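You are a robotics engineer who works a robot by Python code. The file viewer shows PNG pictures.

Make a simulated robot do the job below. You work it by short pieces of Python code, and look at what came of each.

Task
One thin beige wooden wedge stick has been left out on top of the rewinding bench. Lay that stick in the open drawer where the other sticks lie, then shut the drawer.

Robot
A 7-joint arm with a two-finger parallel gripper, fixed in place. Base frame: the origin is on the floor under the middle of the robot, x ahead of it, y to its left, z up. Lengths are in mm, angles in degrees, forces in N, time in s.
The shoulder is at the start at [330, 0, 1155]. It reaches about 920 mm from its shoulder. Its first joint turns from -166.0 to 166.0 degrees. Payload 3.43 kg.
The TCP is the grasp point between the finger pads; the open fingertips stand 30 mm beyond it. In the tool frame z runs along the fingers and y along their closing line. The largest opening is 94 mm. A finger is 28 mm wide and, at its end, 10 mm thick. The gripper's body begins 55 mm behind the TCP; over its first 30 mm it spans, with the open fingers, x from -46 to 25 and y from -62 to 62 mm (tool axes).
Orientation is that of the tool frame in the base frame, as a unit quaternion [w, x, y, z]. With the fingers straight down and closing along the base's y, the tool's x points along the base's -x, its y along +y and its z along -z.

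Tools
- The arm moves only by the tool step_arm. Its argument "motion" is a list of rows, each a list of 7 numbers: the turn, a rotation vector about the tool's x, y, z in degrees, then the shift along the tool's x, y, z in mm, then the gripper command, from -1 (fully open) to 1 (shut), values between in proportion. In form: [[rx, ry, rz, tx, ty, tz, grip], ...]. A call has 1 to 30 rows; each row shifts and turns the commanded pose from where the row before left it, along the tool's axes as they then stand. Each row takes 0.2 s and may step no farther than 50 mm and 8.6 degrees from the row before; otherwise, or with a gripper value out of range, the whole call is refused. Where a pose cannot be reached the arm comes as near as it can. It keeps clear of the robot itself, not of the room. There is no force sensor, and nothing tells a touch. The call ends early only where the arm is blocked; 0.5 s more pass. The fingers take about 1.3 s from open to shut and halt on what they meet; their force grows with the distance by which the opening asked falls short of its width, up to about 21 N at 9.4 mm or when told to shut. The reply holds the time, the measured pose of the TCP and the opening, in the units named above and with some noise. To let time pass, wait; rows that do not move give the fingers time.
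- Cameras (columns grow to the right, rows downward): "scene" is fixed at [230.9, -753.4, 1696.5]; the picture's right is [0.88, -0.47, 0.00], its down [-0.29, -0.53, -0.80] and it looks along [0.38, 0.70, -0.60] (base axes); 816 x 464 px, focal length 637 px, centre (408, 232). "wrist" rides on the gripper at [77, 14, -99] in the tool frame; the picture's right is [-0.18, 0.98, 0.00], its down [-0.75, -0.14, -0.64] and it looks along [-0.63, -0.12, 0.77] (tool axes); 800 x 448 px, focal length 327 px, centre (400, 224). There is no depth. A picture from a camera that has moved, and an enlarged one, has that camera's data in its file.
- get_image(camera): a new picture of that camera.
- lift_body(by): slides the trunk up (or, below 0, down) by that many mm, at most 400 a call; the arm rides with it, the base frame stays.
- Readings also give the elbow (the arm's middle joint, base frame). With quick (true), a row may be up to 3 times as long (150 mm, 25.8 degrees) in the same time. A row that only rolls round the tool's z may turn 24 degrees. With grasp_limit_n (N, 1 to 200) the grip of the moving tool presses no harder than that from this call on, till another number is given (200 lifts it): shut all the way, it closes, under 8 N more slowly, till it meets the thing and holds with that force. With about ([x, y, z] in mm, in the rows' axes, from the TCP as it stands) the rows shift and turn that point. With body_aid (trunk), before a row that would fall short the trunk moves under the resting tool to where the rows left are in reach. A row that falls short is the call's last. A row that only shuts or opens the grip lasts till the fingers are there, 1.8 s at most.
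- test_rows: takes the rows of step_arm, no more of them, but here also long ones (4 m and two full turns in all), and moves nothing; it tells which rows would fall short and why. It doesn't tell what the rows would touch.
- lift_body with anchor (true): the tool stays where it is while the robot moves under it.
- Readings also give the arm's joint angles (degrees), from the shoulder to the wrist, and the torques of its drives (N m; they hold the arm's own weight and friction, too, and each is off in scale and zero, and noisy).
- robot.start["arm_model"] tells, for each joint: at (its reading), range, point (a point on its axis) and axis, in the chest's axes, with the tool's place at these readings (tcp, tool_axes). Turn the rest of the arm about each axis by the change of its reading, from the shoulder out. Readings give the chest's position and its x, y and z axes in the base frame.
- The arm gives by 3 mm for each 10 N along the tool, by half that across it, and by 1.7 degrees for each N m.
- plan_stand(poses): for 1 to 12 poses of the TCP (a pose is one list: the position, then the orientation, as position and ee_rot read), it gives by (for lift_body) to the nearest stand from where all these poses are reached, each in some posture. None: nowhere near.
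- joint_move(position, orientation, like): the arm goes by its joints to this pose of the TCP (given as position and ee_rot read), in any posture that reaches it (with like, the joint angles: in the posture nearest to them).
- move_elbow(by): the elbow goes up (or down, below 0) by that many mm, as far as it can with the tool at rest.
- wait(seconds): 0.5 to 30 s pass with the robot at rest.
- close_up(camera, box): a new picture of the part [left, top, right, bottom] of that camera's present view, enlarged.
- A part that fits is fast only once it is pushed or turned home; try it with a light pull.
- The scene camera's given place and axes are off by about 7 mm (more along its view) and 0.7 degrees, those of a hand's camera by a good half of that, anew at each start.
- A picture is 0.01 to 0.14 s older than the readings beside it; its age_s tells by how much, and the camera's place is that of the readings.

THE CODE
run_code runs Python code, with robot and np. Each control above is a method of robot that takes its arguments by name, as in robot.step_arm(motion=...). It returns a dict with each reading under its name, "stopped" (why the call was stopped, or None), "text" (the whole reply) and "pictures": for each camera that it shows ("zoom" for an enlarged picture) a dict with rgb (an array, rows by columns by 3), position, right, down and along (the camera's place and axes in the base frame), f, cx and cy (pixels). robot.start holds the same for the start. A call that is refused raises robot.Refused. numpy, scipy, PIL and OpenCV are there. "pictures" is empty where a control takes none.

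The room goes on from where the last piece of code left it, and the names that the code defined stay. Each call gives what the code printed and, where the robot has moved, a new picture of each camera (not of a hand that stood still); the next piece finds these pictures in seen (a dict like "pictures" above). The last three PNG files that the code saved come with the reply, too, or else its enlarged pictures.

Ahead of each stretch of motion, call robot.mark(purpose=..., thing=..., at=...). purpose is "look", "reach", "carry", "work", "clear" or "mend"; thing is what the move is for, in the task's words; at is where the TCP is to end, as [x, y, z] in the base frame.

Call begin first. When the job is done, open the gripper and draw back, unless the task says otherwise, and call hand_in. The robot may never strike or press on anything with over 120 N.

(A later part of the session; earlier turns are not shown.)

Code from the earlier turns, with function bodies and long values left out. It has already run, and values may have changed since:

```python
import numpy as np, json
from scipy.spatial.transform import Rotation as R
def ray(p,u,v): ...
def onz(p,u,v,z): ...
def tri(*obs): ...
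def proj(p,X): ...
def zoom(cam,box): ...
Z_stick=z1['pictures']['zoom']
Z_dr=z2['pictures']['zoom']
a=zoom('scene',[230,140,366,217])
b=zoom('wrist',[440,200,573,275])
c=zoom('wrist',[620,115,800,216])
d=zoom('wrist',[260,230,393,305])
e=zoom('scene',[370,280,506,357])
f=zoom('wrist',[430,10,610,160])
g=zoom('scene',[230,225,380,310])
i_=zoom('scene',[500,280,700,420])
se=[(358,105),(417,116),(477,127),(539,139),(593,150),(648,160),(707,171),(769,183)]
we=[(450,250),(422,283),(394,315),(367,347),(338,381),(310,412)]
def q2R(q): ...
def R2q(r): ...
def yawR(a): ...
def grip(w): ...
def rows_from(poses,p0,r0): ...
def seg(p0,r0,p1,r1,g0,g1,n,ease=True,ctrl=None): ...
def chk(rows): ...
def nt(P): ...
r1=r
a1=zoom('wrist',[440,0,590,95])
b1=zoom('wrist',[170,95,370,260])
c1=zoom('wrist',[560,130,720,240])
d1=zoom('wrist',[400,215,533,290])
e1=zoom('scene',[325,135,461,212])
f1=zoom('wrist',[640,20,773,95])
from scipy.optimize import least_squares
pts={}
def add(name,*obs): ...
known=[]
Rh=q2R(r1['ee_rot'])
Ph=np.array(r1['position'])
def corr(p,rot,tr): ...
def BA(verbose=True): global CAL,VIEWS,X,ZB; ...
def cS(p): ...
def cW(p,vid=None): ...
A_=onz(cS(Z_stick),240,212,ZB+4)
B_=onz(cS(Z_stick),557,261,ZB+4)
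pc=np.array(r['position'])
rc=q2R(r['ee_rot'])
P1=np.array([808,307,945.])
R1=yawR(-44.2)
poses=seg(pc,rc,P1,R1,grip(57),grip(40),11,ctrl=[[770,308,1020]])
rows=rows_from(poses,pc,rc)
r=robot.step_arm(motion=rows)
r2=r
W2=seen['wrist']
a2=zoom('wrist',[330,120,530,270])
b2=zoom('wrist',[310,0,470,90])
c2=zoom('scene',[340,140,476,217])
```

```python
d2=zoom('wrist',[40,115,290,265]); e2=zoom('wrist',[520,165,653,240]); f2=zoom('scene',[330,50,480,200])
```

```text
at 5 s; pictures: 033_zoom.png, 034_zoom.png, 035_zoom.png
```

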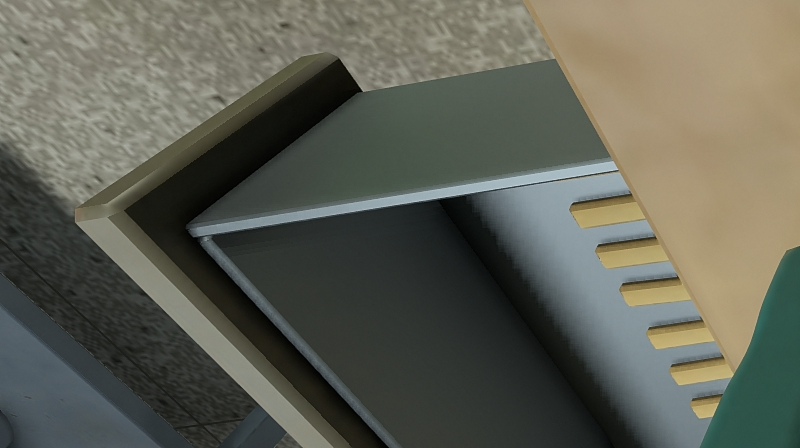

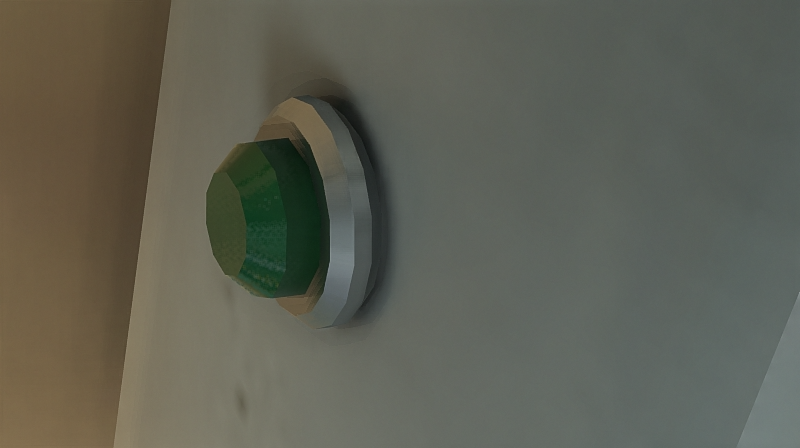

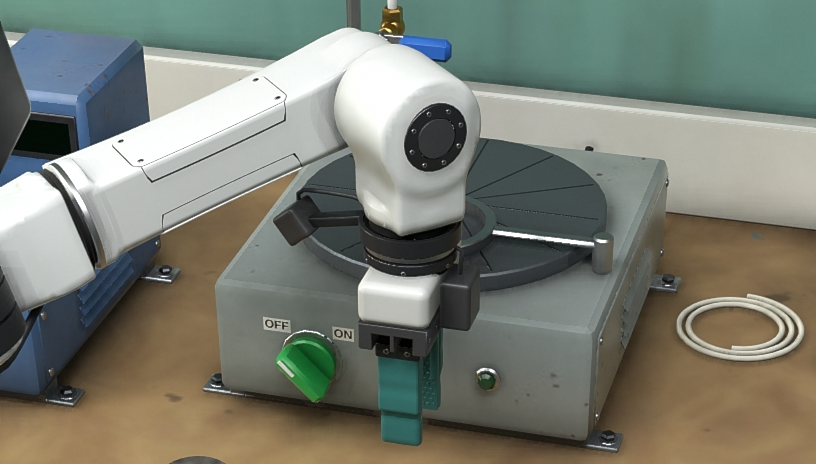

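```python
add('b_s2',(a2,'W2',397,383,4)); add('stickR',(a2,'W2',350,248,2))
add('lamp',(c2,'S',540,204,2),(e2,'W2',226,224,3)); add('dfTL',(d2,'W2',97,212,3))
add('wallT',(b1,'W1',224,158,2),(d2,'W2',189,227,2)); add('wallB',(b1,'W1',308,68,2),(d2,'W2',362,92,2)); add('dfBL',(b1,'W1',289,31,3),(d2,'W2',320,54,3))
Rh=q2R(r2['ee_rot']);Ph=np.array(r2['position'])
known.append((Ph+Rh.apply([0,-39.4/2-9,30]),c2,'S',378,322,4))
BA()
for t_ in ([14,-19.7,30],[14,19.7,30],[-14,-19.7,30]):
    print(t_,proj(a2,Ph+Rh.apply(t_)),proj(cW(a2,'W2'),Ph+Rh.apply(t_)))
for Xk,p,vid,u,v,sg in known: print(proj(cS(p),Xk),u,v)
A_=onz(cS(Z_stick),240,212,ZB+4);B_=onz(cS(Z_stick),557,261,ZB+4)
print('stick',A_,B_,(A_+B_)/2,np.linalg.norm(A_-B_),np.degrees(np.arctan2(*(B_-A_)[[1,0]])))
Aw=onz(cW(b2,'W2'),338,0,ZB+4);Bw=onz(cW(a2,'W2'),350,248,ZB+4);print(Aw,Bw,np.degrees(np.arctan2(*(Bw-Aw)[[1,0]])))
print('width',np.linalg.norm(onz(cW(b2,'W2'),319,224,ZB+2)-onz(cW(b2,'W2'),435,224,ZB+2)))
```

```text
cost 15.722265219458816 scene [0.43 0.29 0.42 1.1  2.91 0.22] wrist [ 0.23  0.22 -0.23  1.62 -0.4   0.61] bench z 849.21 +- 2.34
ring [671.3 396.1 861.8] [1.6 2.5 2.4] [[-0.0, 3.0], [1.0, 1.0], [-2.0, -1.0]]
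bolt [633.9 565.8 858.1] [2.5 3.9 3.1] [[-1.0, 2.0], [0.0, 1.0]]
button [546.8 592.  910.9] [2.6 4.7 3.5] [[-1.0, 3.0], [1.0, 2.0]]
labBR [572.8 592.4 875.4] [2.3 4.1 3. ] [[1.0, -2.0], [-0.0, -1.0]]
b_spot [549.6 567.6 849.2] [2.  3.7 2.3] [[-0.0, -2.0], [-1.0, -0.0]]
plate [633.  551.7 850.3] [2.5 3.9 3.2] [[-0.0, 1.0], [1.0, 1.0]]
st2 [817.6 123.3 714.8] [2.2 2.4 3.7] [[1.0, -2.0], [-2.0, -7.0]]
st3 [835.1 107.8 713. ] [2.3 2.3 3.7] [[1.0, -1.0], [-1.0, -4.0]]
st4 [849.4  93.1 713. ] [2.3 2.3 3.7] [[1.0, -1.0], [-1.0, -3.0]]
st5 [864.   78.4 713.3] [2.4 2.3 3.7] [[1.0, -1.0], [-1.0, -3.0]]
st6 [879.3  62.4 714. ] [2.5 2.3 3.8] [[1.0, -1.0], [-1.0, -3.0]]
st7 [895.5  46.1 713.7] [2.5 2.3 3.8] [[0.0, -0.0], [-1.0, -1.0]]
oh [562.1 409.3 733.6] [2.7 3.9 4.6] [[-1.0, 1.0], [0.0, 2.0]]
ol [566.  406.  766.6] [1.8 2.9 3. ] [[-0.0, 0.0], [0.0, 0.0]]
off1 [766.5 469.2 936.6] [2.1 3.1 2.5] [[1.0, -1.0], [-0.0, -0.0]]
off2 [781.9 453.4 936.9] [2.1 2.9 2.4] [[-0.0, 0.0], [0.0, 0.0]]
off3 [781.8 453.5 926. ] [2.1 2.9 2.4] [[1.0, -1.0], [-0.0, -0.0]]
off4 [766.8 469.6 925.3] [2.2 3.1 2.6] [[1.0, -2.0], [-0.0, -1.0]]
on1 [806.  429.9 936.7] [2.1 2.7 2.3] [[0.0, -0.0], [-0.0, -0.0]]
on2 [818.1 417.9 936.8] [2.1 2.7 2.2] [[-1.0, 1.0], [0.0, 1.0]]
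on3 [818.  417.8 925.6] [2.1 2.7 2.3] [[-0.0, 0.0], [0.0, 0.0]]
on4 [806.  429.5 925.7] [2.1 2.7 2.3] [[0.0, -1.0], [-0.0, -0.0]]
b_s1 [813.9 236.3 849.2] [1.7 2.  2.3] [[-1.0, 2.0], [1.0, 2.0]]
b_s2 [894.4 230.3 849.2] [2.1 2.1 2.3] [[-1.0, 2.0], [1.0, 2.0], [0.0, 1.0]]
stickR [852.8 263.3 855. ] [1.8 2.  2.4] [[-1.0, 2.0], [1.0, 2.0], [-0.0, -0.0]]
gbolt [747.5 523.3 860.3] [2.8 4.  4.2] [[2.0, -2.0], [-1.0, -1.0]]
dfTL [610.5  63.7 798.7] [1.7 2.4 2.8] [[-3.0, 3.0], [3.0, 3.0], [-1.0, 0.0]]
lamp [887.6 337.5 910.6] [2.  2.2 2.2] [[-1.0, 1.0], [0.0, 1.0]]
wallT [628.   60.1 787.6] [1.6 2.3 3.4] [[0.0, -1.0], [-0.0, 1.0]]
wallB [626.9  59.2 691.3] [1.8 2.7 4.2] [[-0.0, 0.0], [0.0, -0.0]]
dfBL [608.7  62.8 686.5] [2.  3.2 4.9] [[0.0, -0.0], [-0.0, 0.0]]
[14, -19.7, 30] [153.3  97.8] [138.9 101.5]
[14, 19.7, 30] [422.   51.1] [408.3  56.1]
[-14, -19.7, 30] [202.1 249.8] [188.5 254.1]
[ 88.8 267.8] 80 265
[375.6 322.3] 378 322
stick [764.  354.8 853.2] [855.  266.4 853.2] [809.5 310.6 853.2] 126.84925188353836 -44.167504214051064
[765.9 350.3 853.2] [853.8 262.2 853.2] -45.05509454729139
width 12.466261329445356
at 5 s; pictures: none, as the robot has not moved
```

```python
for t_,uv in (([14,-20.85,30],(135,106)),([14,20.85,30],(420,57)),([-14,-20.85,30],(185,255))):
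    known.append((Ph+Rh.apply(t_),a2,'W2',*uv,5))
BA(False)
print(X['stickR'],X['dfTL'],X['st2'])
Aw=onz(cW(b2,'W2'),338,0,ZB+4.5);Bw=onz(cW(a2,'W2'),350,248,ZB+4.5);print(Aw,Bw,np.degrees(np.arctan2(*(Bw-Aw)[[1,0]])))
E=[onz(cS(Z_stick),0,378,ZB),onz(cS(Z_stick),560,462,ZB),onz(cS(i_),765,50,ZB)]
print(E,np.degrees(np.arctan2(*(E[2]-E[0])[[1,0]])))
D0=onz(cS(Z_dr),90,198,X['dfTL'][2]);D1=onz(cS(Z_dr),703,318,X['dfTL'][2]);print(D0,D1,np.degrees(np.arctan2(*(D1-D0)[[1,0]])))
print(robot.wait(seconds=0.5)['text'])
```

```text
cost 15.891303264523682 scene [0.42 0.28 0.42 1.22 2.8  0.08] wrist [ 0.23  0.25 -0.24  1.1  -0.59  0.34] bench z 849.23 +- 1.5
[852.4 263.2 855. ] [610.1  63.6 798.7] [817.3 123.3 714.8]
[765.3 350.3 853.7] [853.1 262.5 853.7] -45.026529707216014
[array([640. , 306.2, 849.2]), array([794.9, 163.1, 849.2]), array([1185.3, -227.6,  849.2])] -44.38709969680559
[610.9  62.2 798.7] [ 919.5 -237.3  798.7] -44.14656130102894
t: 5.6
position: [807.3, 306.1, 948.0]
ee_rot: [-0.002, 0.377, 0.926, 0.0]
width: 39.4
joint angles: [-70.7, 80.5, 74.0, 73.8, -76.0, -102.6, 44.2]
joint torques: [0.28, 21.5, -9.51, 2.39, -1.16, 0.06, 0.05]
elbow: [485.4, 336.7, 1090.3]
trunk travel left (down, up): [-340.0, 270.0]
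chest position: [329.9, -0.1, 1142.6]
chest axes: [[1.0, 0.0, -0.0002], [0.0, 1.0, -0.0001], [0.0002, 0.0001, 1.0]]
at 6 s; pictures: scene, wrist
```

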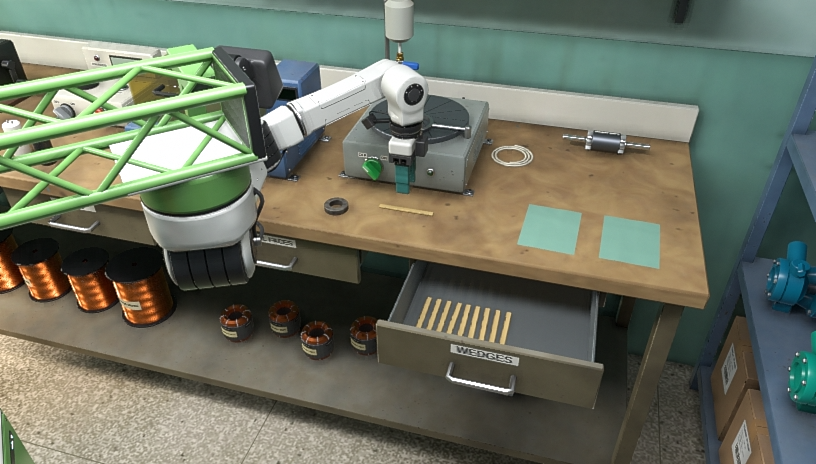

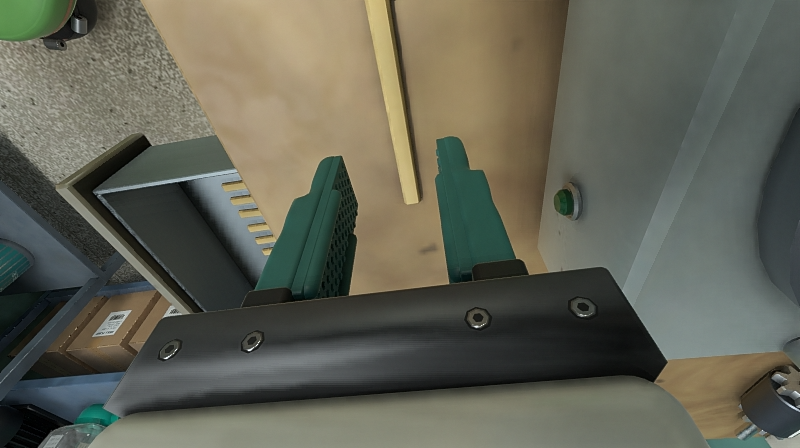

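```python
pc=np.array(r['position']);rc=q2R(r['ee_rot'])
P1=np.array([808.5,307.3,890.]);R1=yawR(-44.8)
poses=seg(pc,rc,P1,R1,grip(40),grip(30),5)
rows=rows_from(poses,pc,rc);chk(rows)
robot.mark(purpose='reach',thing='wedge stick',at=[808.5,307.3,881])
r=robot.step_arm(motion=rows);print(r['text'])
cmdP,cmdR=P1.copy(),R1
r3=r
a3=zoom('wrist',[310,110,510,260]); c3=zoom('scene',[340,160,476,237]); b3=zoom('wrist',[270,0,570,200])
```

```text
n 5 max turn 0.14 max step 14.4
t: 7.7
position: [809.5, 308.4, 889.7]
ee_rot: [0.0, 0.382, 0.924, 0.0]
width: 29.0
joint angles: [-71.2, 74.6, 76.5, 73.0, -71.2, -97.8, 46.1]
joint torques: [0.7, 20.55, -9.16, 2.8, -1.06, 0.21, 0.12]
elbow: [482.2, 330.1, 1062.7]
joints allow a turn about the tool's z of: [120.0, -220.0]
trunk travel left (down, up): [-345.0, 265.0]
chest position: [329.9, -0.1, 1151.8]
chest axes: [[1.0, 0.0, -0.0002], [0.0, 1.0, -0.0001], [0.0002, 0.0001, 1.0]]
at 8 s; pictures: scene, wrist, 039_zoom.png, 040_zoom.png, 041_zoom.png
```

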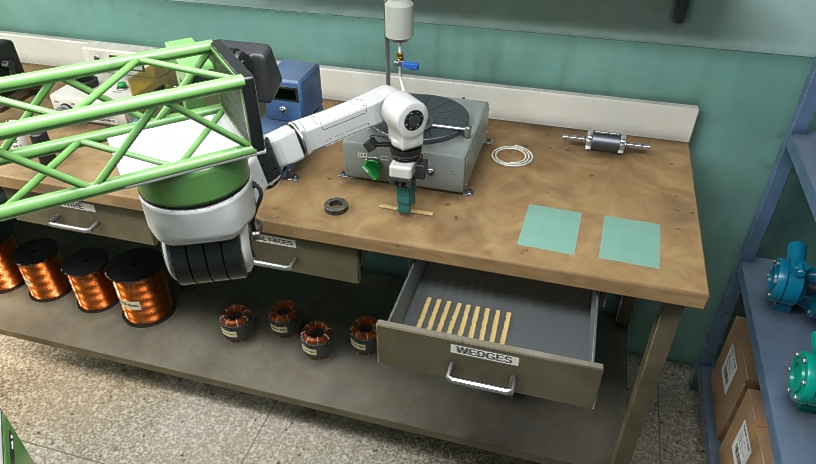

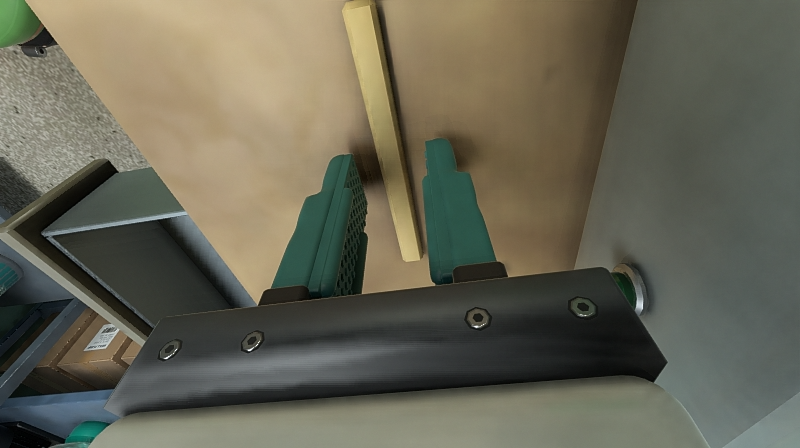

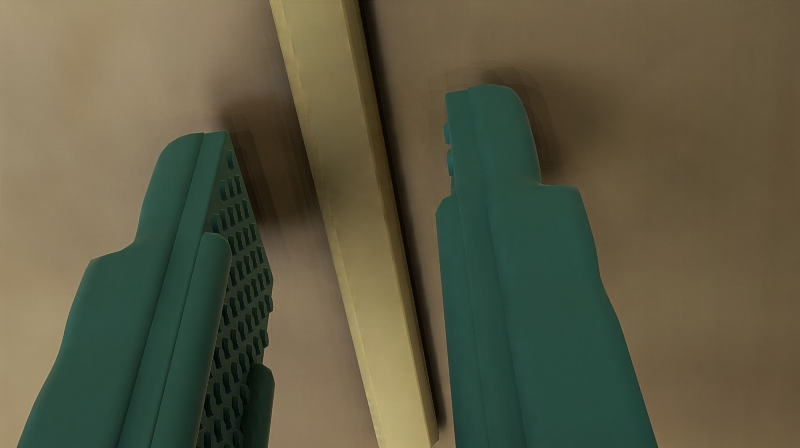

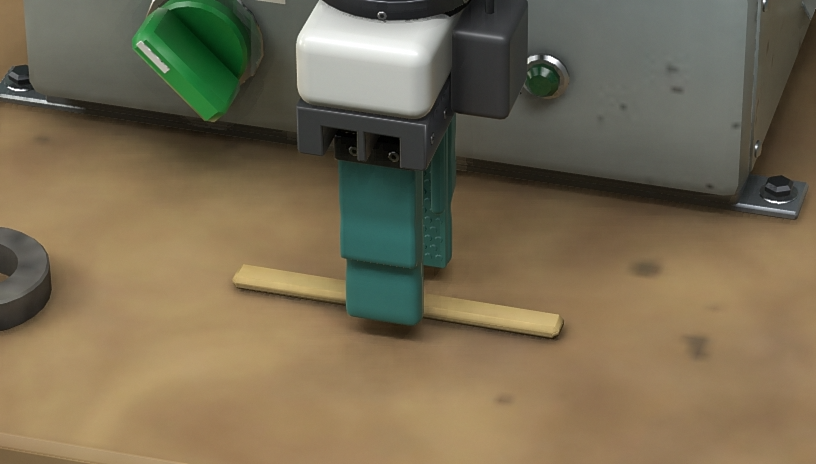

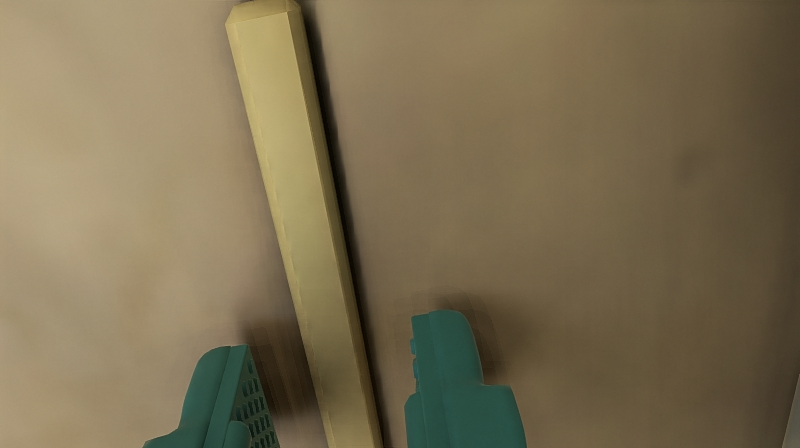

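```python
W3=seen['wrist']
d3=zoom('wrist',[350,220,483,295]); e3=zoom('wrist',[300,0,433,75]); f3=zoom('wrist',[0,140,250,290])
```

```text
at 8 s; pictures: 043_zoom.png, 044_zoom.png, 045_zoom.png
```

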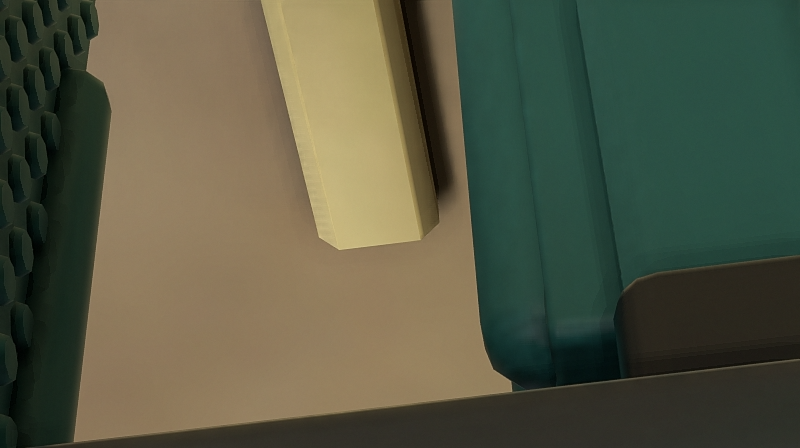

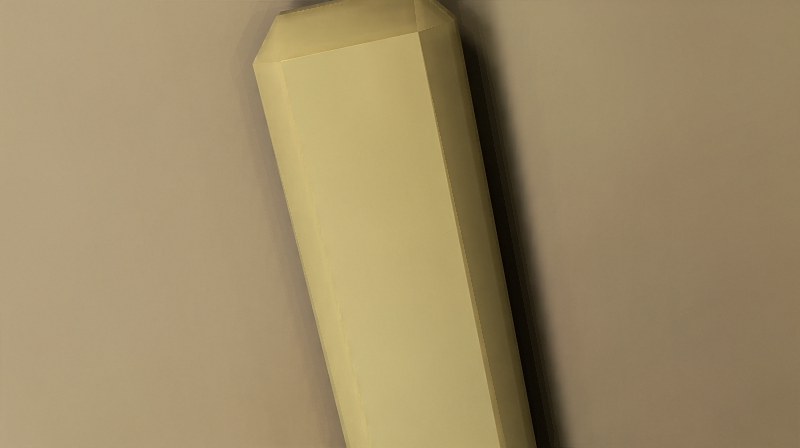

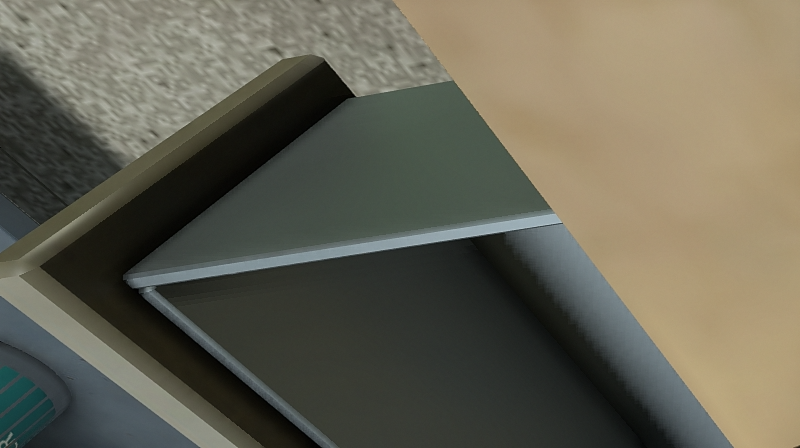

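```python
add('stickR',(d3,'W3',380,245,2))
add('stickL',(e3,'W3',350,46,2),(Z_stick,'S',243,210,2))
add('wallT',(f3,'W3',126,279,2));add('wallB',(f3,'W3',355,97,2))
Rh=q2R(r3['ee_rot']);Ph=np.array(r3['position'])
known.append((Ph+Rh.apply([0,-29/2-9,30]),c3,'S',385,321,4))
BA(False)
print(X['stickR'],X['stickL'],(X['stickR']+X['stickL'])/2,np.linalg.norm(X['stickR']-X['stickL']))
for k in ('stickR','stickL'): print(Rh.inv().apply(X[k]-Ph))
print(tri((cW(a2,'W2'),350,248),(cW(d3,'W3'),380,245)))
w=cW(e3,'W3');z=X['stickL'][2]
print('top width',np.linalg.norm(onz(w,281,60,z)-onz(w,418,31,z)),'full',np.linalg.norm(onz(w,253,65,z-2)-onz(w,452,22,z-2)))
```

```text
cost 17.068449148669252 scene [0.45 0.24 0.35 1.57 2.85 3.09] wrist [ 0.16  0.22 -0.25  1.32 -0.89  0.82] bench z 850.05 +- 1.24
[851.8 263.4 856. ] [762.7 352.6 856.2] [807.3 308.  856.1] 126.02205537127398
[-61.7  -2.   33.7]
[64.3 -1.7 33.5]
(array([851.8, 263.7, 856.2]), [0.1, 0.1])
top width 8.02534923959637 full 11.835592444994912
at 8 s; pictures: none, as the robot has not moved
```

```python
rows=[[0,0,0,0.8,-1.3,5.5,grip(26)],[0,0,0,0.4,-0.5,3.2,grip(22)],[0,0,0,0,0,0,1]]
robot.mark(purpose='reach',thing='wedge stick',at=[807.3,308,881])
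r=robot.step_arm(motion=rows);print(r['text'])
r4=r
a4=zoom('wrist',[310,110,510,260]); c4=zoom('scene',[340,160,476,237])
```

```text
t: 8.9
position: [807.4, 307.1, 881.8]
ee_rot: [0.0, 0.382, 0.924, 0.0]
width: 11.2
joint angles: [-71.5, 73.8, 76.9, 73.3, -70.6, -97.3, 46.2]
joint torques: [0.53, 20.81, -9.3, 2.92, -1.17, 0.07, 0.07]
elbow: [478.8, 328.6, 1056.1]
joints allow a turn about the tool's z of: [120.0, -220.0]
trunk travel left (down, up): [-345.0, 265.0]
chest position: [329.9, -0.1, 1151.8]
chest axes: [[1.0, 0.0, -0.0002], [0.0, 1.0, -0.0001], [0.0002, 0.0001, 1.0]]
at 9 s; pictures: scene, wrist, 047_zoom.png, 048_zoom.png
```

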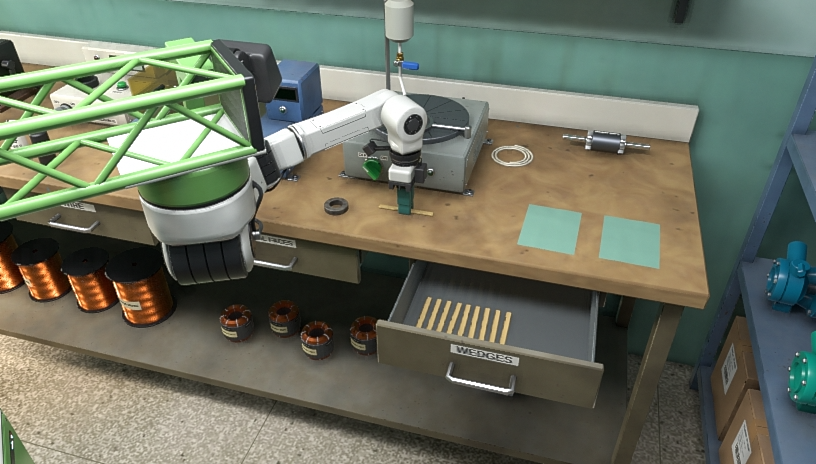

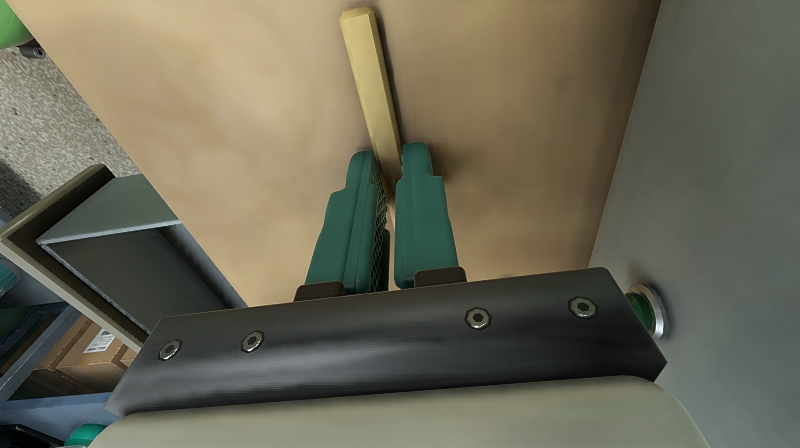

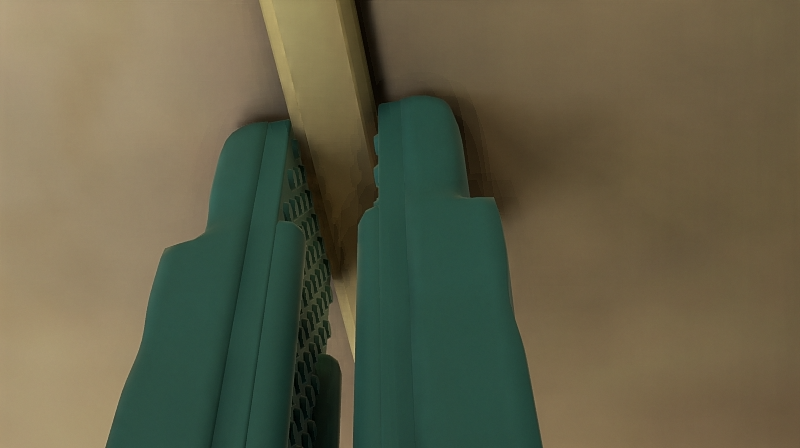

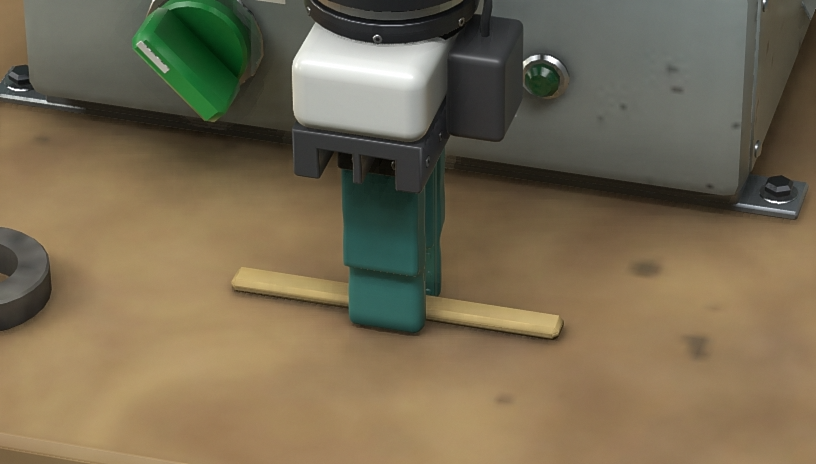

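```python
ang=np.radians(-44.3);tt=np.array([np.cos(ang),np.sin(ang),0]);nn=np.array([-np.sin(ang),np.cos(ang),0])
def P_(n_,t_,z_): return nn*n_+tt*t_+np.array([0,0,z_])
for k in ('st2','st3','st4','st5','st6','st7','dfTL','dfBL','wallT','wallB','oh','ol','stickR'): print(k,nt(X[k]))
zs=np.mean([X['st%d'%k][2] for k in range(2,8)])
print('last',nt(onz(cS(Z_dr),446,171,zs)),nt(onz(cS(Z_dr),428,257,zs)))
print('front ends',[nt(onz(cW(d2,'W2'),u,v,zs)) for u,v in [(578,218),(604,258),(627,295),(655,340),(677,376)]])
print('edge',[nt(onz(cS(Z_stick),0,378,ZB)),nt(onz(cS(Z_stick),560,462,ZB)),nt(onz(cS(i_),765,50,ZB))])
print('edge w',nt(onz(cW(f3,'W3'),394,0,ZB-3)),nt(onz(cW(f3,'W3'),738,447,ZB-3)))
print('front right',nt(onz(cS(Z_dr),703,318,X['dfTL'][2])))
pc=np.array(r['position']);rc=q2R(r['ee_rot'])
```

```text
st2 [658.9 498.3 716.2]
st3 [660.  521.5 714.4]
st4 [659.5 541.9 714.4]
st5 [659.1 562.6 714.8]
st6 [658.4 584.7 715.5]
st7 [658.1 607.6 715.3]
dfTL [472.3 392.2 799.3]
dfBL [470.3 391.7 687.3]
wallT [481.8 407.2 788.1]
wallB [480.1 407.5 691.4]
oh [684.8 116.5 734.6]
ol [685.1 121.6 767.5]
stickR [783.5 425.6 856. ]
last [657.  631.4 715.1] [560.3 631.9 715.1]
front ends [array([551.2, 464.7, 715.1]), array([551.6, 485. , 715.1]), array([551.6, 504.8, 715.1]), array([551.6, 530.6, 715.1]), array([551.4, 552.7, 715.1])]
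edge [array([665.7, 244.2, 850.1]), array([671.8, 454.4, 850.1]), array([ 665.9, 1005.4,  850.1])]
edge w [667.1 330.6 847.1] [667.3 441.3 847.1]
front right [473.8 822.6 799.3]
at 9 s; pictures: none, as the robot has not moved
```

```python
def path(points,n,ease=0.6):
    # smooth curve through Bezier control points, even speed with soft ends
    from scipy.special import comb
    Pn=np.array(points,float);m=len(Pn)-1;u=np.linspace(0,1,600)[:,None]
    C=sum(comb(m,i)*u**i*(1-u)**(m-i)*Pn[i] for i in range(m+1))
    L=np.r_[0,np.cumsum(np.linalg.norm(np.diff(C,axis=0),axis=1))];L/=L[-1]
    k=np.arange(1,n+1)/n;sv=(1-ease)*k+ease*(3*k*k-2*k**3)
    return np.array([np.interp(sv,L,C[:,j]) for j in range(3)]).T,sv
def sm(x,a_,b_):
    x=np.clip((x-a_)/(b_-a_),0,1);return 0.5*x+0.5*(3*x*x-2*x**3)
q0=nt(pc)
Pe=P_(588,664,790)
C,sv=path([pc,pc+[0,0,110],P_(640,560,960),P_(570,664,1010),P_(575,664,900),Pe],23)
poses=[(P,yawR(-44.9+(45.7+44.9)*sm(u,0.06,0.78)),1) for P,u in zip(C,sv)]
for P,Rr,_g in poses:
    print(nt(P),'stick ends',nt(P+Rr.apply([-63,0,32])),'cam',nt(P+Rr.apply([95,14,-80])))
rows=rows_from(poses,pc,rc);chk(rows)
print(robot.test_rows(motion=rows)['text'])
```

```text
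[783.1 364.2 892.6] stick ends [782.4 427.2 860.6] cam [798.1 269.3 972.6]
[780.4 367.9 906. ] stick ends [779.7 430.9 874. ] cam [795.4 273.1 986. ]
[774.5 376.  919.8] stick ends [775.3 439.  887.8] cam [787.2 280.8 999.8]
[765.4 388.5 932. ] stick ends [769.6 451.4 900. ] cam [ 773.   292.8 1012. ]
[753.9 404.4 942.1] stick ends [762.7 466.8 910.1] cam [ 754.5  308.4 1022.1]
[740.6 422.9 950.2] stick ends [755.2 484.2 918.2] cam [ 732.3  327.2 1030.2]
[726.  443.2 956.6] stick ends [747.3 502.5 924.6] cam [ 707.   349.1 1036.6]
[710.4 465.  961.4] stick ends [739.2 521.  929.4] cam [ 679.5  374.1 1041.4]
[694.1 487.9 964.9] stick ends [730.6 539.3 932.9] cam [ 650.6  402.3 1044.9]
[677.4 511.6 966.9] stick ends [721.1 557.  934.9] cam [ 621.5  433.6 1046.9]
[660.4 535.9 967.3] stick ends [710.6 573.9 935.3] cam [ 593.2  467.3 1047.3]
[643.5 560.2 965.7] stick ends [698.8 590.4 933.7] cam [ 566.8  502.5 1045.7]
[627.  584.4 961.4] stick ends [686.  606.5 929.4] cam [ 542.9  538.  1041.4]
[611.5 607.6 953.4] stick ends [672.8 622.1 921.4] cam [ 522.3  572.1 1033.4]
[598.1 628.5 939.8] stick ends [660.6 636.5 907.8] cam [ 505.6  602.7 1019.8]
[588.6 644.7 920.3] stick ends [651.5 647.4 888.3] cam [ 494.3  626.6 1000.3]
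[583.7 654.7 897.1] stick ends [646.7 654.7 865.1] cam [488.7 640.7 977.1]
[582.2 660.  873.6] stick ends [645.2 660.  841.6] cam [487.2 646.  953.6]
[582.5 662.5 851.6] stick ends [645.5 662.5 819.6] cam [487.5 648.5 931.6]
[583.7 663.5 831.9] stick ends [646.7 663.5 799.9] cam [488.7 649.5 911.9]
[585.3 663.9 814.9] stick ends [648.3 663.9 782.9] cam [490.3 649.9 894.9]
[586.8 664.  800.8] stick ends [649.8 664.  768.8] cam [491.8 650.  880.8]
[588. 664. 790.] stick ends [651. 664. 758.] cam [493. 650. 870.]
n 23 max turn 8.81 max step 29.7
every row is in reach
at 9 s; pictures: scene, wrist
```

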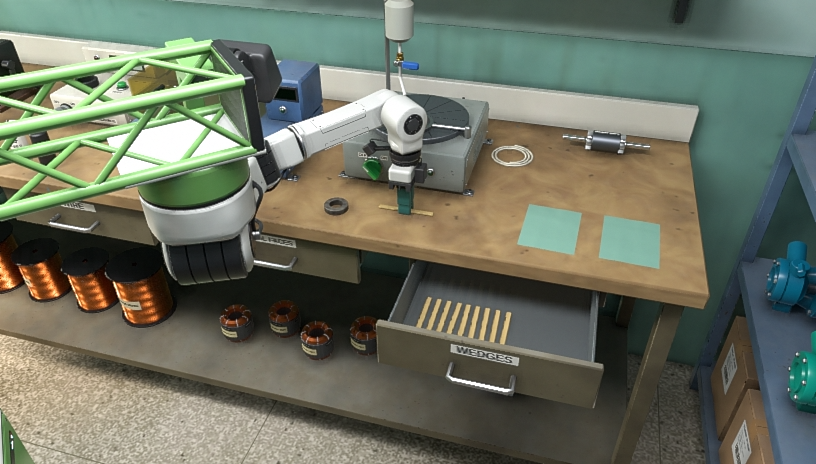

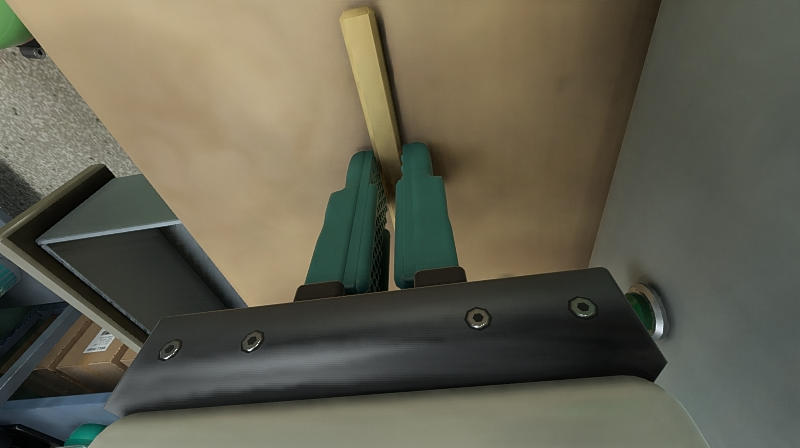

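```python
C,sv=path([pc,pc+[0,0,110],P_(640,560,960),P_(570,664,1010),P_(575,664,900),Pe],27)
poses=[(P,yawR(-44.9+(45.7+44.9)*sm(u,0.05,0.80)),1) for P,u in zip(C,sv)]
rows=rows_from(poses,pc,rc);chk(rows)
robot.mark(purpose='carry',thing='wedge stick',at=P_(598,664,742).round(1).tolist())
r=robot.step_arm(motion=rows);print(r['text']);print(Pe,nt(np.array(r['position'])),nt(np.array(r['elbow'])))
r5=r
```

```text
n 27 max turn 7.21 max step 25.3
t: 14.7
position: [886.1, -42.8, 789.2]
ee_rot: [0.003, -0.386, 0.923, -0.003]
width: 11.1
joint angles: [-35.8, 70.0, 86.6, 71.8, -69.8, -86.5, -81.3]
joint torques: [0.18, 20.08, -9.12, 3.48, -1.16, 0.16, 0.04]
elbow: [633.5, 177.7, 1024.4]
joints allow a turn about the tool's z of: [250.0, -110.0]
trunk travel left (down, up): [-345.0, 265.0]
chest position: [330.0, -0.5, 1148.9]
chest axes: [[1.0, 0.0, -0.0002], [0.0, 1.0, 0.0], [0.0002, 0.0, 1.0]]
[885.9 -42.9 790. ] [588.2 664.1 789.2] [ 569.6  329.3 1024.4]
at 15 s; pictures: scene, wrist
```

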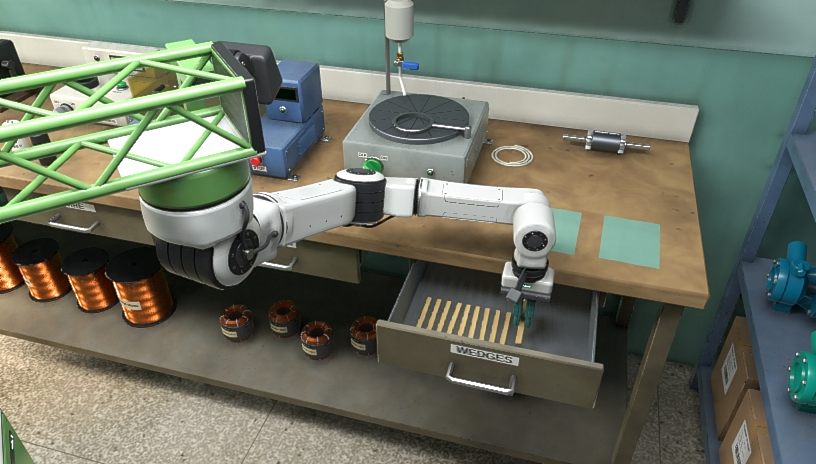

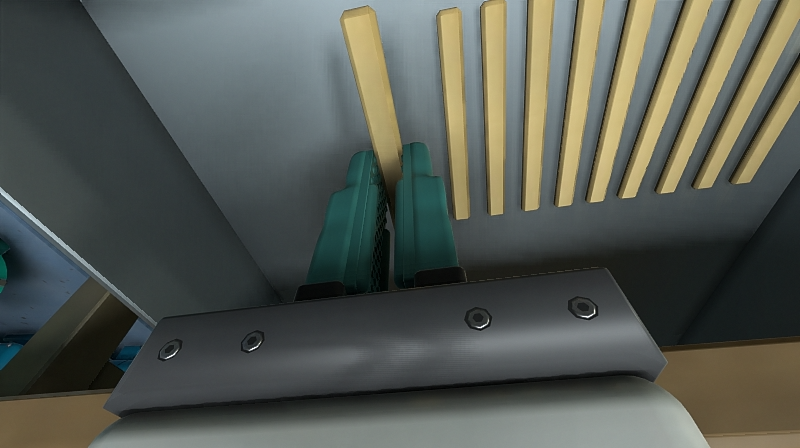

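```python
W5=seen['wrist']
a5=zoom('wrist',[440,150,660,260]); b5=zoom('wrist',[330,0,530,100]); c5=zoom('scene',[440,255,620,357])
```

```text
at 15 s; pictures: 054_zoom.png, 055_zoom.png, 056_zoom.png
```

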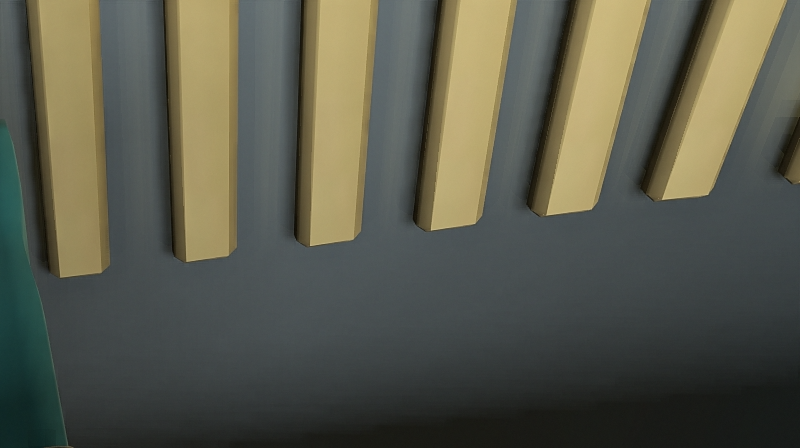

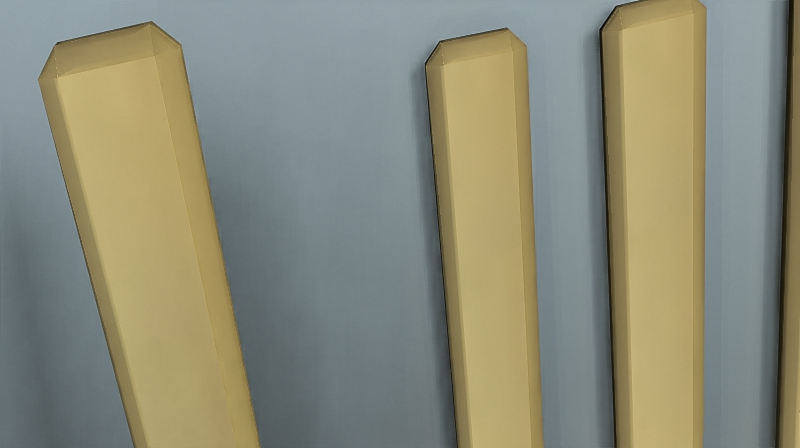

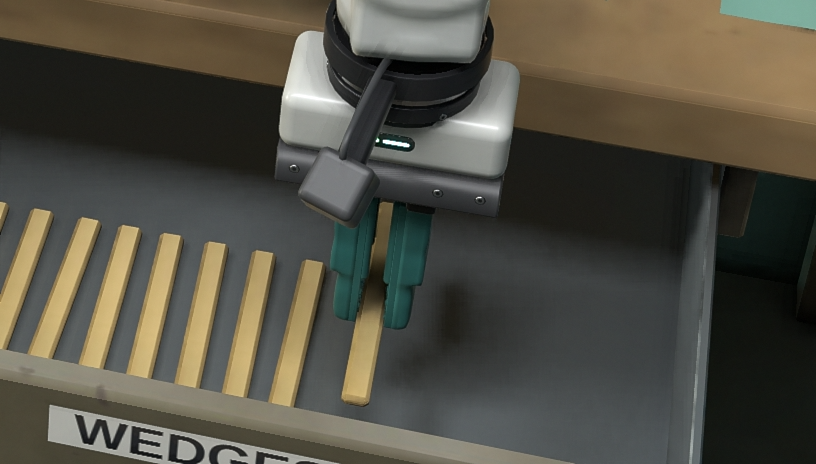

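```python
add('st8',(c5,'S',313,261,2),(a5,'W5',81,275,2))
for k,uv in zip((7,6,5,4,3),[(207,259),(332,243),(451,228),(567,213),(685,198)]): add('st%d'%k,(a5,'W5',*uv,2))
Rh=q2R(r5['ee_rot']);Ph=np.array(r5['position'])
add('held',(b5,'W5',106,66,2),(c5,'S',355,397,2))
BA(False)
for k in range(2,9): print(k,nt(X['st%d'%k]))
print('held',Rh.inv().apply(X['held']-Ph))
zs=np.mean([X['st%d'%k][2] for k in range(3,9)])
w=cW(b5,'W5')
print(zs,'front end',nt(onz(w,477,60,zs)),'top width',np.linalg.norm(onz(w,442,65,zs)-onz(w,513,53,zs)),'full',np.linalg.norm(onz(w,425,65,zs-2)-onz(w,527,47,zs-2)))
print('bench edge',nt(onz(cW(W5,'W5'),700,376,850)),nt(onz(cW(W5,'W5'),50,442,850)))
```

```text
cost 19.408360376883564 scene [ 0.48  0.29  0.42  0.44  3.88 -1.52] wrist [ 0.28  0.38 -0.21  1.01 -0.52  0.1 ] bench z 849.43 +- 1.17
2 [660.2 498.3 713.9]
3 [662.1 522.2 711.1]
4 [661.6 542.7 711.2]
5 [661.1 563.4 711.6]
6 [659.9 585.2 712.6]
7 [659.6 608.1 712.5]
8 [659.3 631.8 712.6]
held [64.1 -0.9 24.6]
711.9345377651606 front end [537.2 630.  711.9] top width 8.122428591805141 full 11.791238203943113
bench edge [605.4 588.  850. ] [620.5 795.4 850. ]
at 15 s; pictures: none, as the robot has not moved
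```

```python
Pl=P_(597.5,663,738.8);Rl=yawR(45.7)
poses=seg(Pe,Rl,Pl,Rl,1,1,5)
rows=rows_from(poses,Pe,Rl);chk(rows)
robot.mark(purpose='carry',thing='wedge stick',at=Pl.round(1).tolist())
r=robot.step_arm(motion=rows);print(r['text']);print(Pl,nt(np.array(r['position'])))
r6=r
a6=zoom('wrist',[300,0,600,300]); c6=zoom('scene',[440,270,620,372])
```

```text
n 5 max turn 0.0 max step 12.9
t: 16.1
position: [891.5, -36.7, 738.3]
ee_rot: [0.003, -0.386, 0.923, -0.003]
width: 11.1
joint angles: [-34.8, 65.9, 87.3, 66.0, -66.7, -82.2, -77.5]
joint torques: [0.64, 19.94, -8.56, 3.49, -1.12, 0.17, 0.09]
elbow: [629.8, 161.5, 1001.4]
joints allow a turn about the tool's z of: [250.0, -100.0]
trunk travel left (down, up): [-345.0, 265.0]
chest position: [330.0, -0.5, 1148.9]
chest axes: [[1.0, 0.0, -0.0002], [0.0, 1.0, -0.0001], [0.0002, 0.0001, 1.0]]
[891.8 -35.4 738.8] [596.4 663.7 738.3]
at 16 s; pictures: scene, wrist, 058_zoom.png, 059_zoom.png
```

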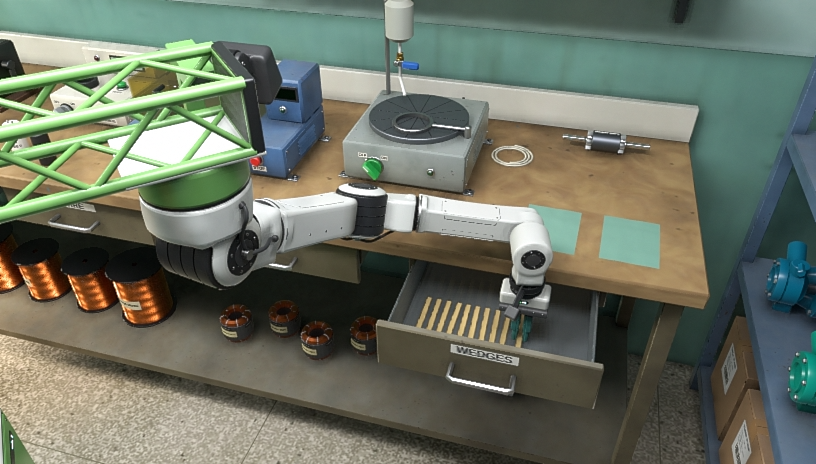

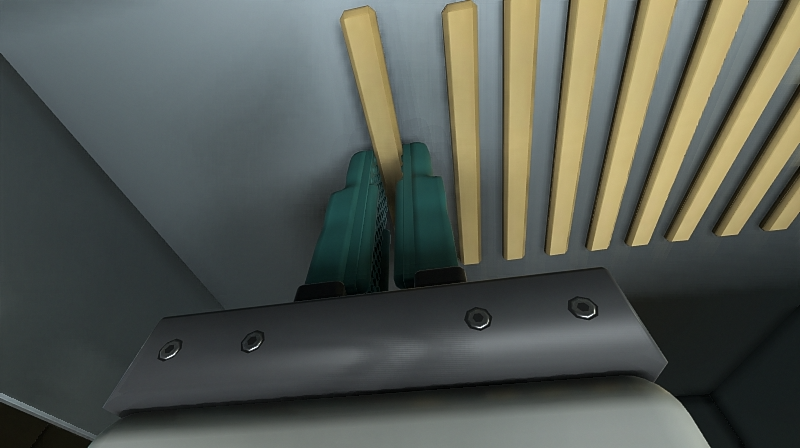

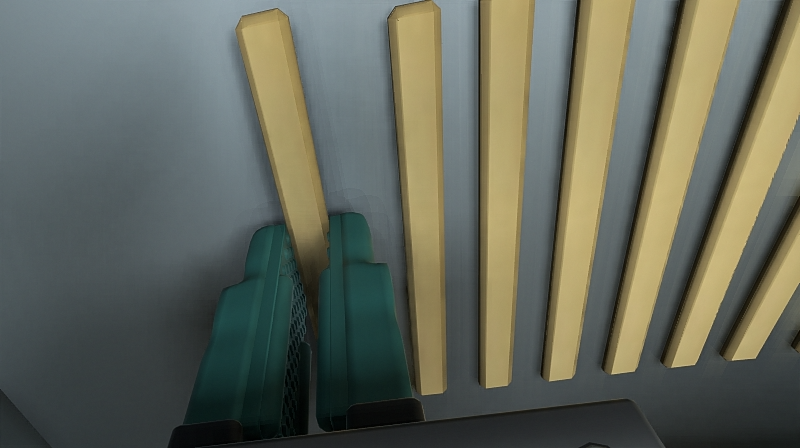

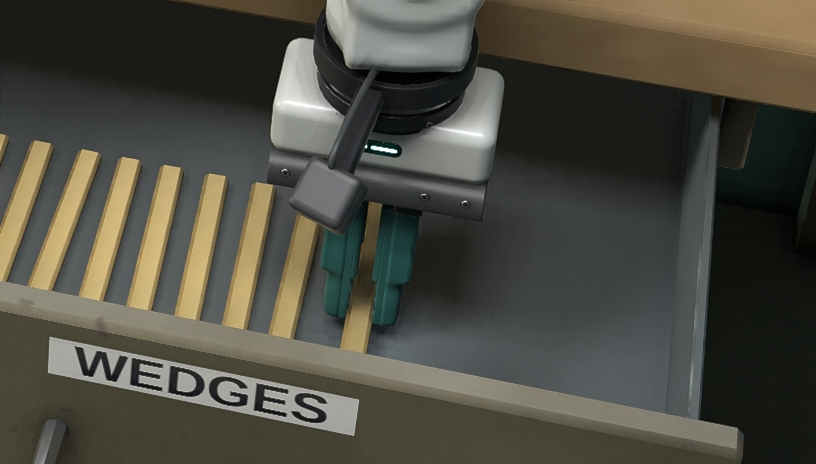

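```python
b6=zoom('wrist',[330,0,530,100]); h6=zoom('scene',[425,335,561,412])
Rh=q2R(r6['ee_rot']);Ph=np.array(r6['position'])
```

```text
at 16 s; pictures: 061_zoom.png, 062_zoom.png
```

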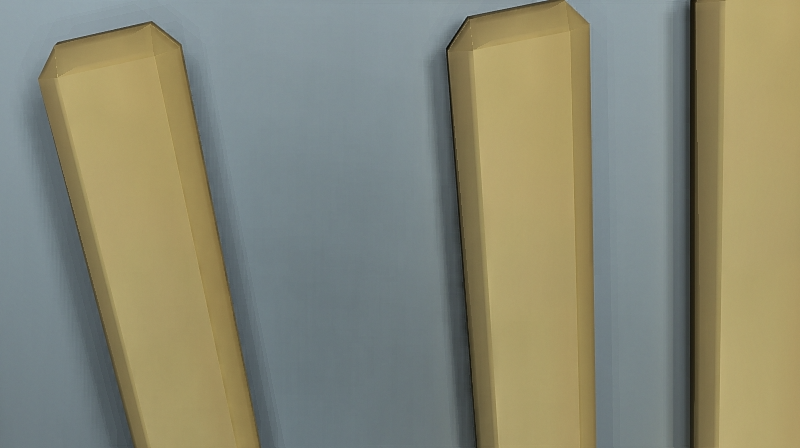

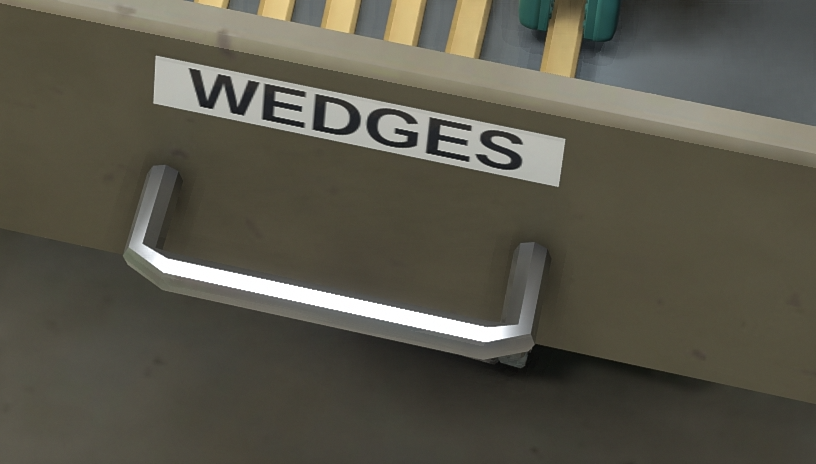

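```python
add('st8f',(b5,'W5',477,60,1.5),(b6,'W6',521,42,1.5))
add('st8',(a6,'W6',433,394,1.5))
BA(False)
print(nt(X['st8f']),nt(X['st8']),'held',nt(Ph+Rh.apply([64.1,-0.9,26.2])))
for k in ('dfTL','dfBL','wallT','oh','ol'): print(k,nt(X[k]))
def onn(p,u,v,n_):
    o,d_=ray(p,u,v);return nt(o+d_*(n_-o@nn)/(d_@nn))
nf=nt(X['dfTL'])[0]-9
print('front face n',nf)
hs=cS(h6)
f_l=onn(hs,165,178,nf);f_r=onn(hs,531,256,nf);print('feet',f_l,f_r)
zh=(f_l[2]+f_r[2])/2
print('bar',nt(onz(hs,168,274,zh)),nt(onz(hs,485,342,zh)),nt(onz(hs,325,307,zh)))
print('label',onn(hs,565,139,nf),onn(hs,559,187,nf))
print('other drawer bar',nt(onz(cS(g),300,235,X['oh'][2])))
print('front top, front edge',nt(onz(hs,400,70,X['dfTL'][2])),'back',nt(onz(hs,400,47,X['dfTL'][2])))
```

```text
cost 21.181079036390503 scene [ 0.45  0.3   0.46  0.17  3.53 -2.96] wrist [ 0.34  0.35 -0.23  1.11 -0.28 -0.03] bench z 849.17 +- 1.16
[539.5 628.4 692.7] [663.4 631.7 706.9] held [532.4 664.4 711.9]
dfTL [471.6 392.1 798.2]
dfBL [469.7 391.4 685.6]
wallT [481.3 407.1 787.1]
oh [685.5 115.1 733.4]
ol [685.8 120.2 766.5]
front face n 462.59140736390987
feet [462.6 547.  730.7] [462.6 667.8 729.5]
bar [423.9 556.4 730.1] [423.6 658.7 730.1] [424.  607.5 730.1]
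label [462.6 673.  786.4] [462.6 673.4 764.2]
other drawer bar [646.1 105.7 733.4]
front top, front edge [466.7 619.3 798.2] back [476.4 617.6 798.2]
at 16 s; pictures: none, as the robot has not moved
```

```python
pts.pop('st8f')
for k,uv in zip((7,6,5,4,3),[(496,387),(561,380),(622,373),(682,366),(742,360)]): add('st%d'%k,(a6,'W6',*uv,1.5))
BA(False)
for k in range(3,9): print(k,nt(X['st%d'%k]))
for z in (700,705,708,712,716):
    w5=cW(a5);w6=cW(a6)
    s5=np.linalg.norm(onz(w5,81,275,z)-onz(w5,685,198,z));s6=np.linalg.norm(onz(w6,433,394,z)-onz(w6,742,360,z))
    u5=cW(b5);u6=cW(b6)
    with np.printoptions(precision=2):
        print(z,np.array([s5,s6]),'full width',np.array([np.linalg.norm(onz(u5,425,65,z-2)-onz(u5,527,47,z-2)),np.linalg.norm(onz(u6,447,48,z-2)-onz(u6,590,24,z-2))]),'ours',round(np.linalg.norm(onz(u6,39,79,710)-onz(u6,182,44,710)),2), nt(onz(u5,477,60,z)),nt(onz(u6,521,42,z)))
```

```text
cost 23.727011343079855 scene [ 0.46  0.29  0.49  0.41  3.76 -4.42] wrist [ 0.38  0.41 -0.2   0.91 -0.2  -0.36] bench z 849.06 +- 1.17
3 [662.5 522.  709.6]
4 [661.9 542.6 709.8]
5 [661.4 563.3 710. ]
6 [660.4 585.2 710.9]
7 [660.3 608.3 710.5]
8 [661.5 631.9 708.9]
700 [116.33 117.06] full width [12.61 12.79] ours 12.38 [538.71 628.84 700.  ] [537.76 629.47 700.  ]
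705 [113.26 112.83] full width [12.28 12.33] ours 12.38 [537.97 629.33 705.  ] [537.06 630.11 705.  ]
708 [111.42 110.28] full width [12.08 12.06] ours 12.38 [537.52 629.62 708.  ] [536.63 630.49 708.  ]
712 [108.96 106.9 ] full width [11.82 11.69] ours 12.38 [536.93 630.01 712.  ] [536.07 630.99 712.  ]
716 [106.5  103.51] full width [11.55 11.33] ours 12.38 [536.33 630.41 716.  ] [535.5 631.5 716. ]
at 16 s; pictures: none, as the robot has not moved
```

```python
robot.mark(purpose='carry',thing='wedge stick',at=P_(598.5,662.5,732.5).round(1).tolist())
r=robot.step_arm(motion=[[0,0,0,-0.7,0.4,3.8,1],[0,0,0,-0.3,0.1,2.2,1]]);print(r['text']);print(nt(np.array(r['position'])))
r7=r
b7=zoom('wrist',[330,0,530,100]); a7=zoom('wrist',[300,0,600,300])
```

```text
t: 16.7
position: [892.4, -34.5, 732.7]
ee_rot: [0.003, -0.386, 0.923, -0.003]
width: 11.1
joint angles: [-34.6, 65.5, 87.3, 65.2, -66.4, -81.8, -77.0]
joint torques: [0.53, 20.28, -8.5, 3.87, -1.11, 0.15, 0.0]
elbow: [628.6, 161.9, 1000.5]
joints allow a turn about the tool's z of: [250.0, -100.0]
trunk travel left (down, up): [-345.0, 265.0]
chest position: [330.0, -0.6, 1148.9]
chest axes: [[1.0, 0.0, -0.0003], [0.0, 1.0, 0.0], [0.0003, 0.0, 1.0]]
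[598.6 662.8 732.7]
at 17 s; pictures: scene, wrist, 064_zoom.png, 065_zoom.png
```

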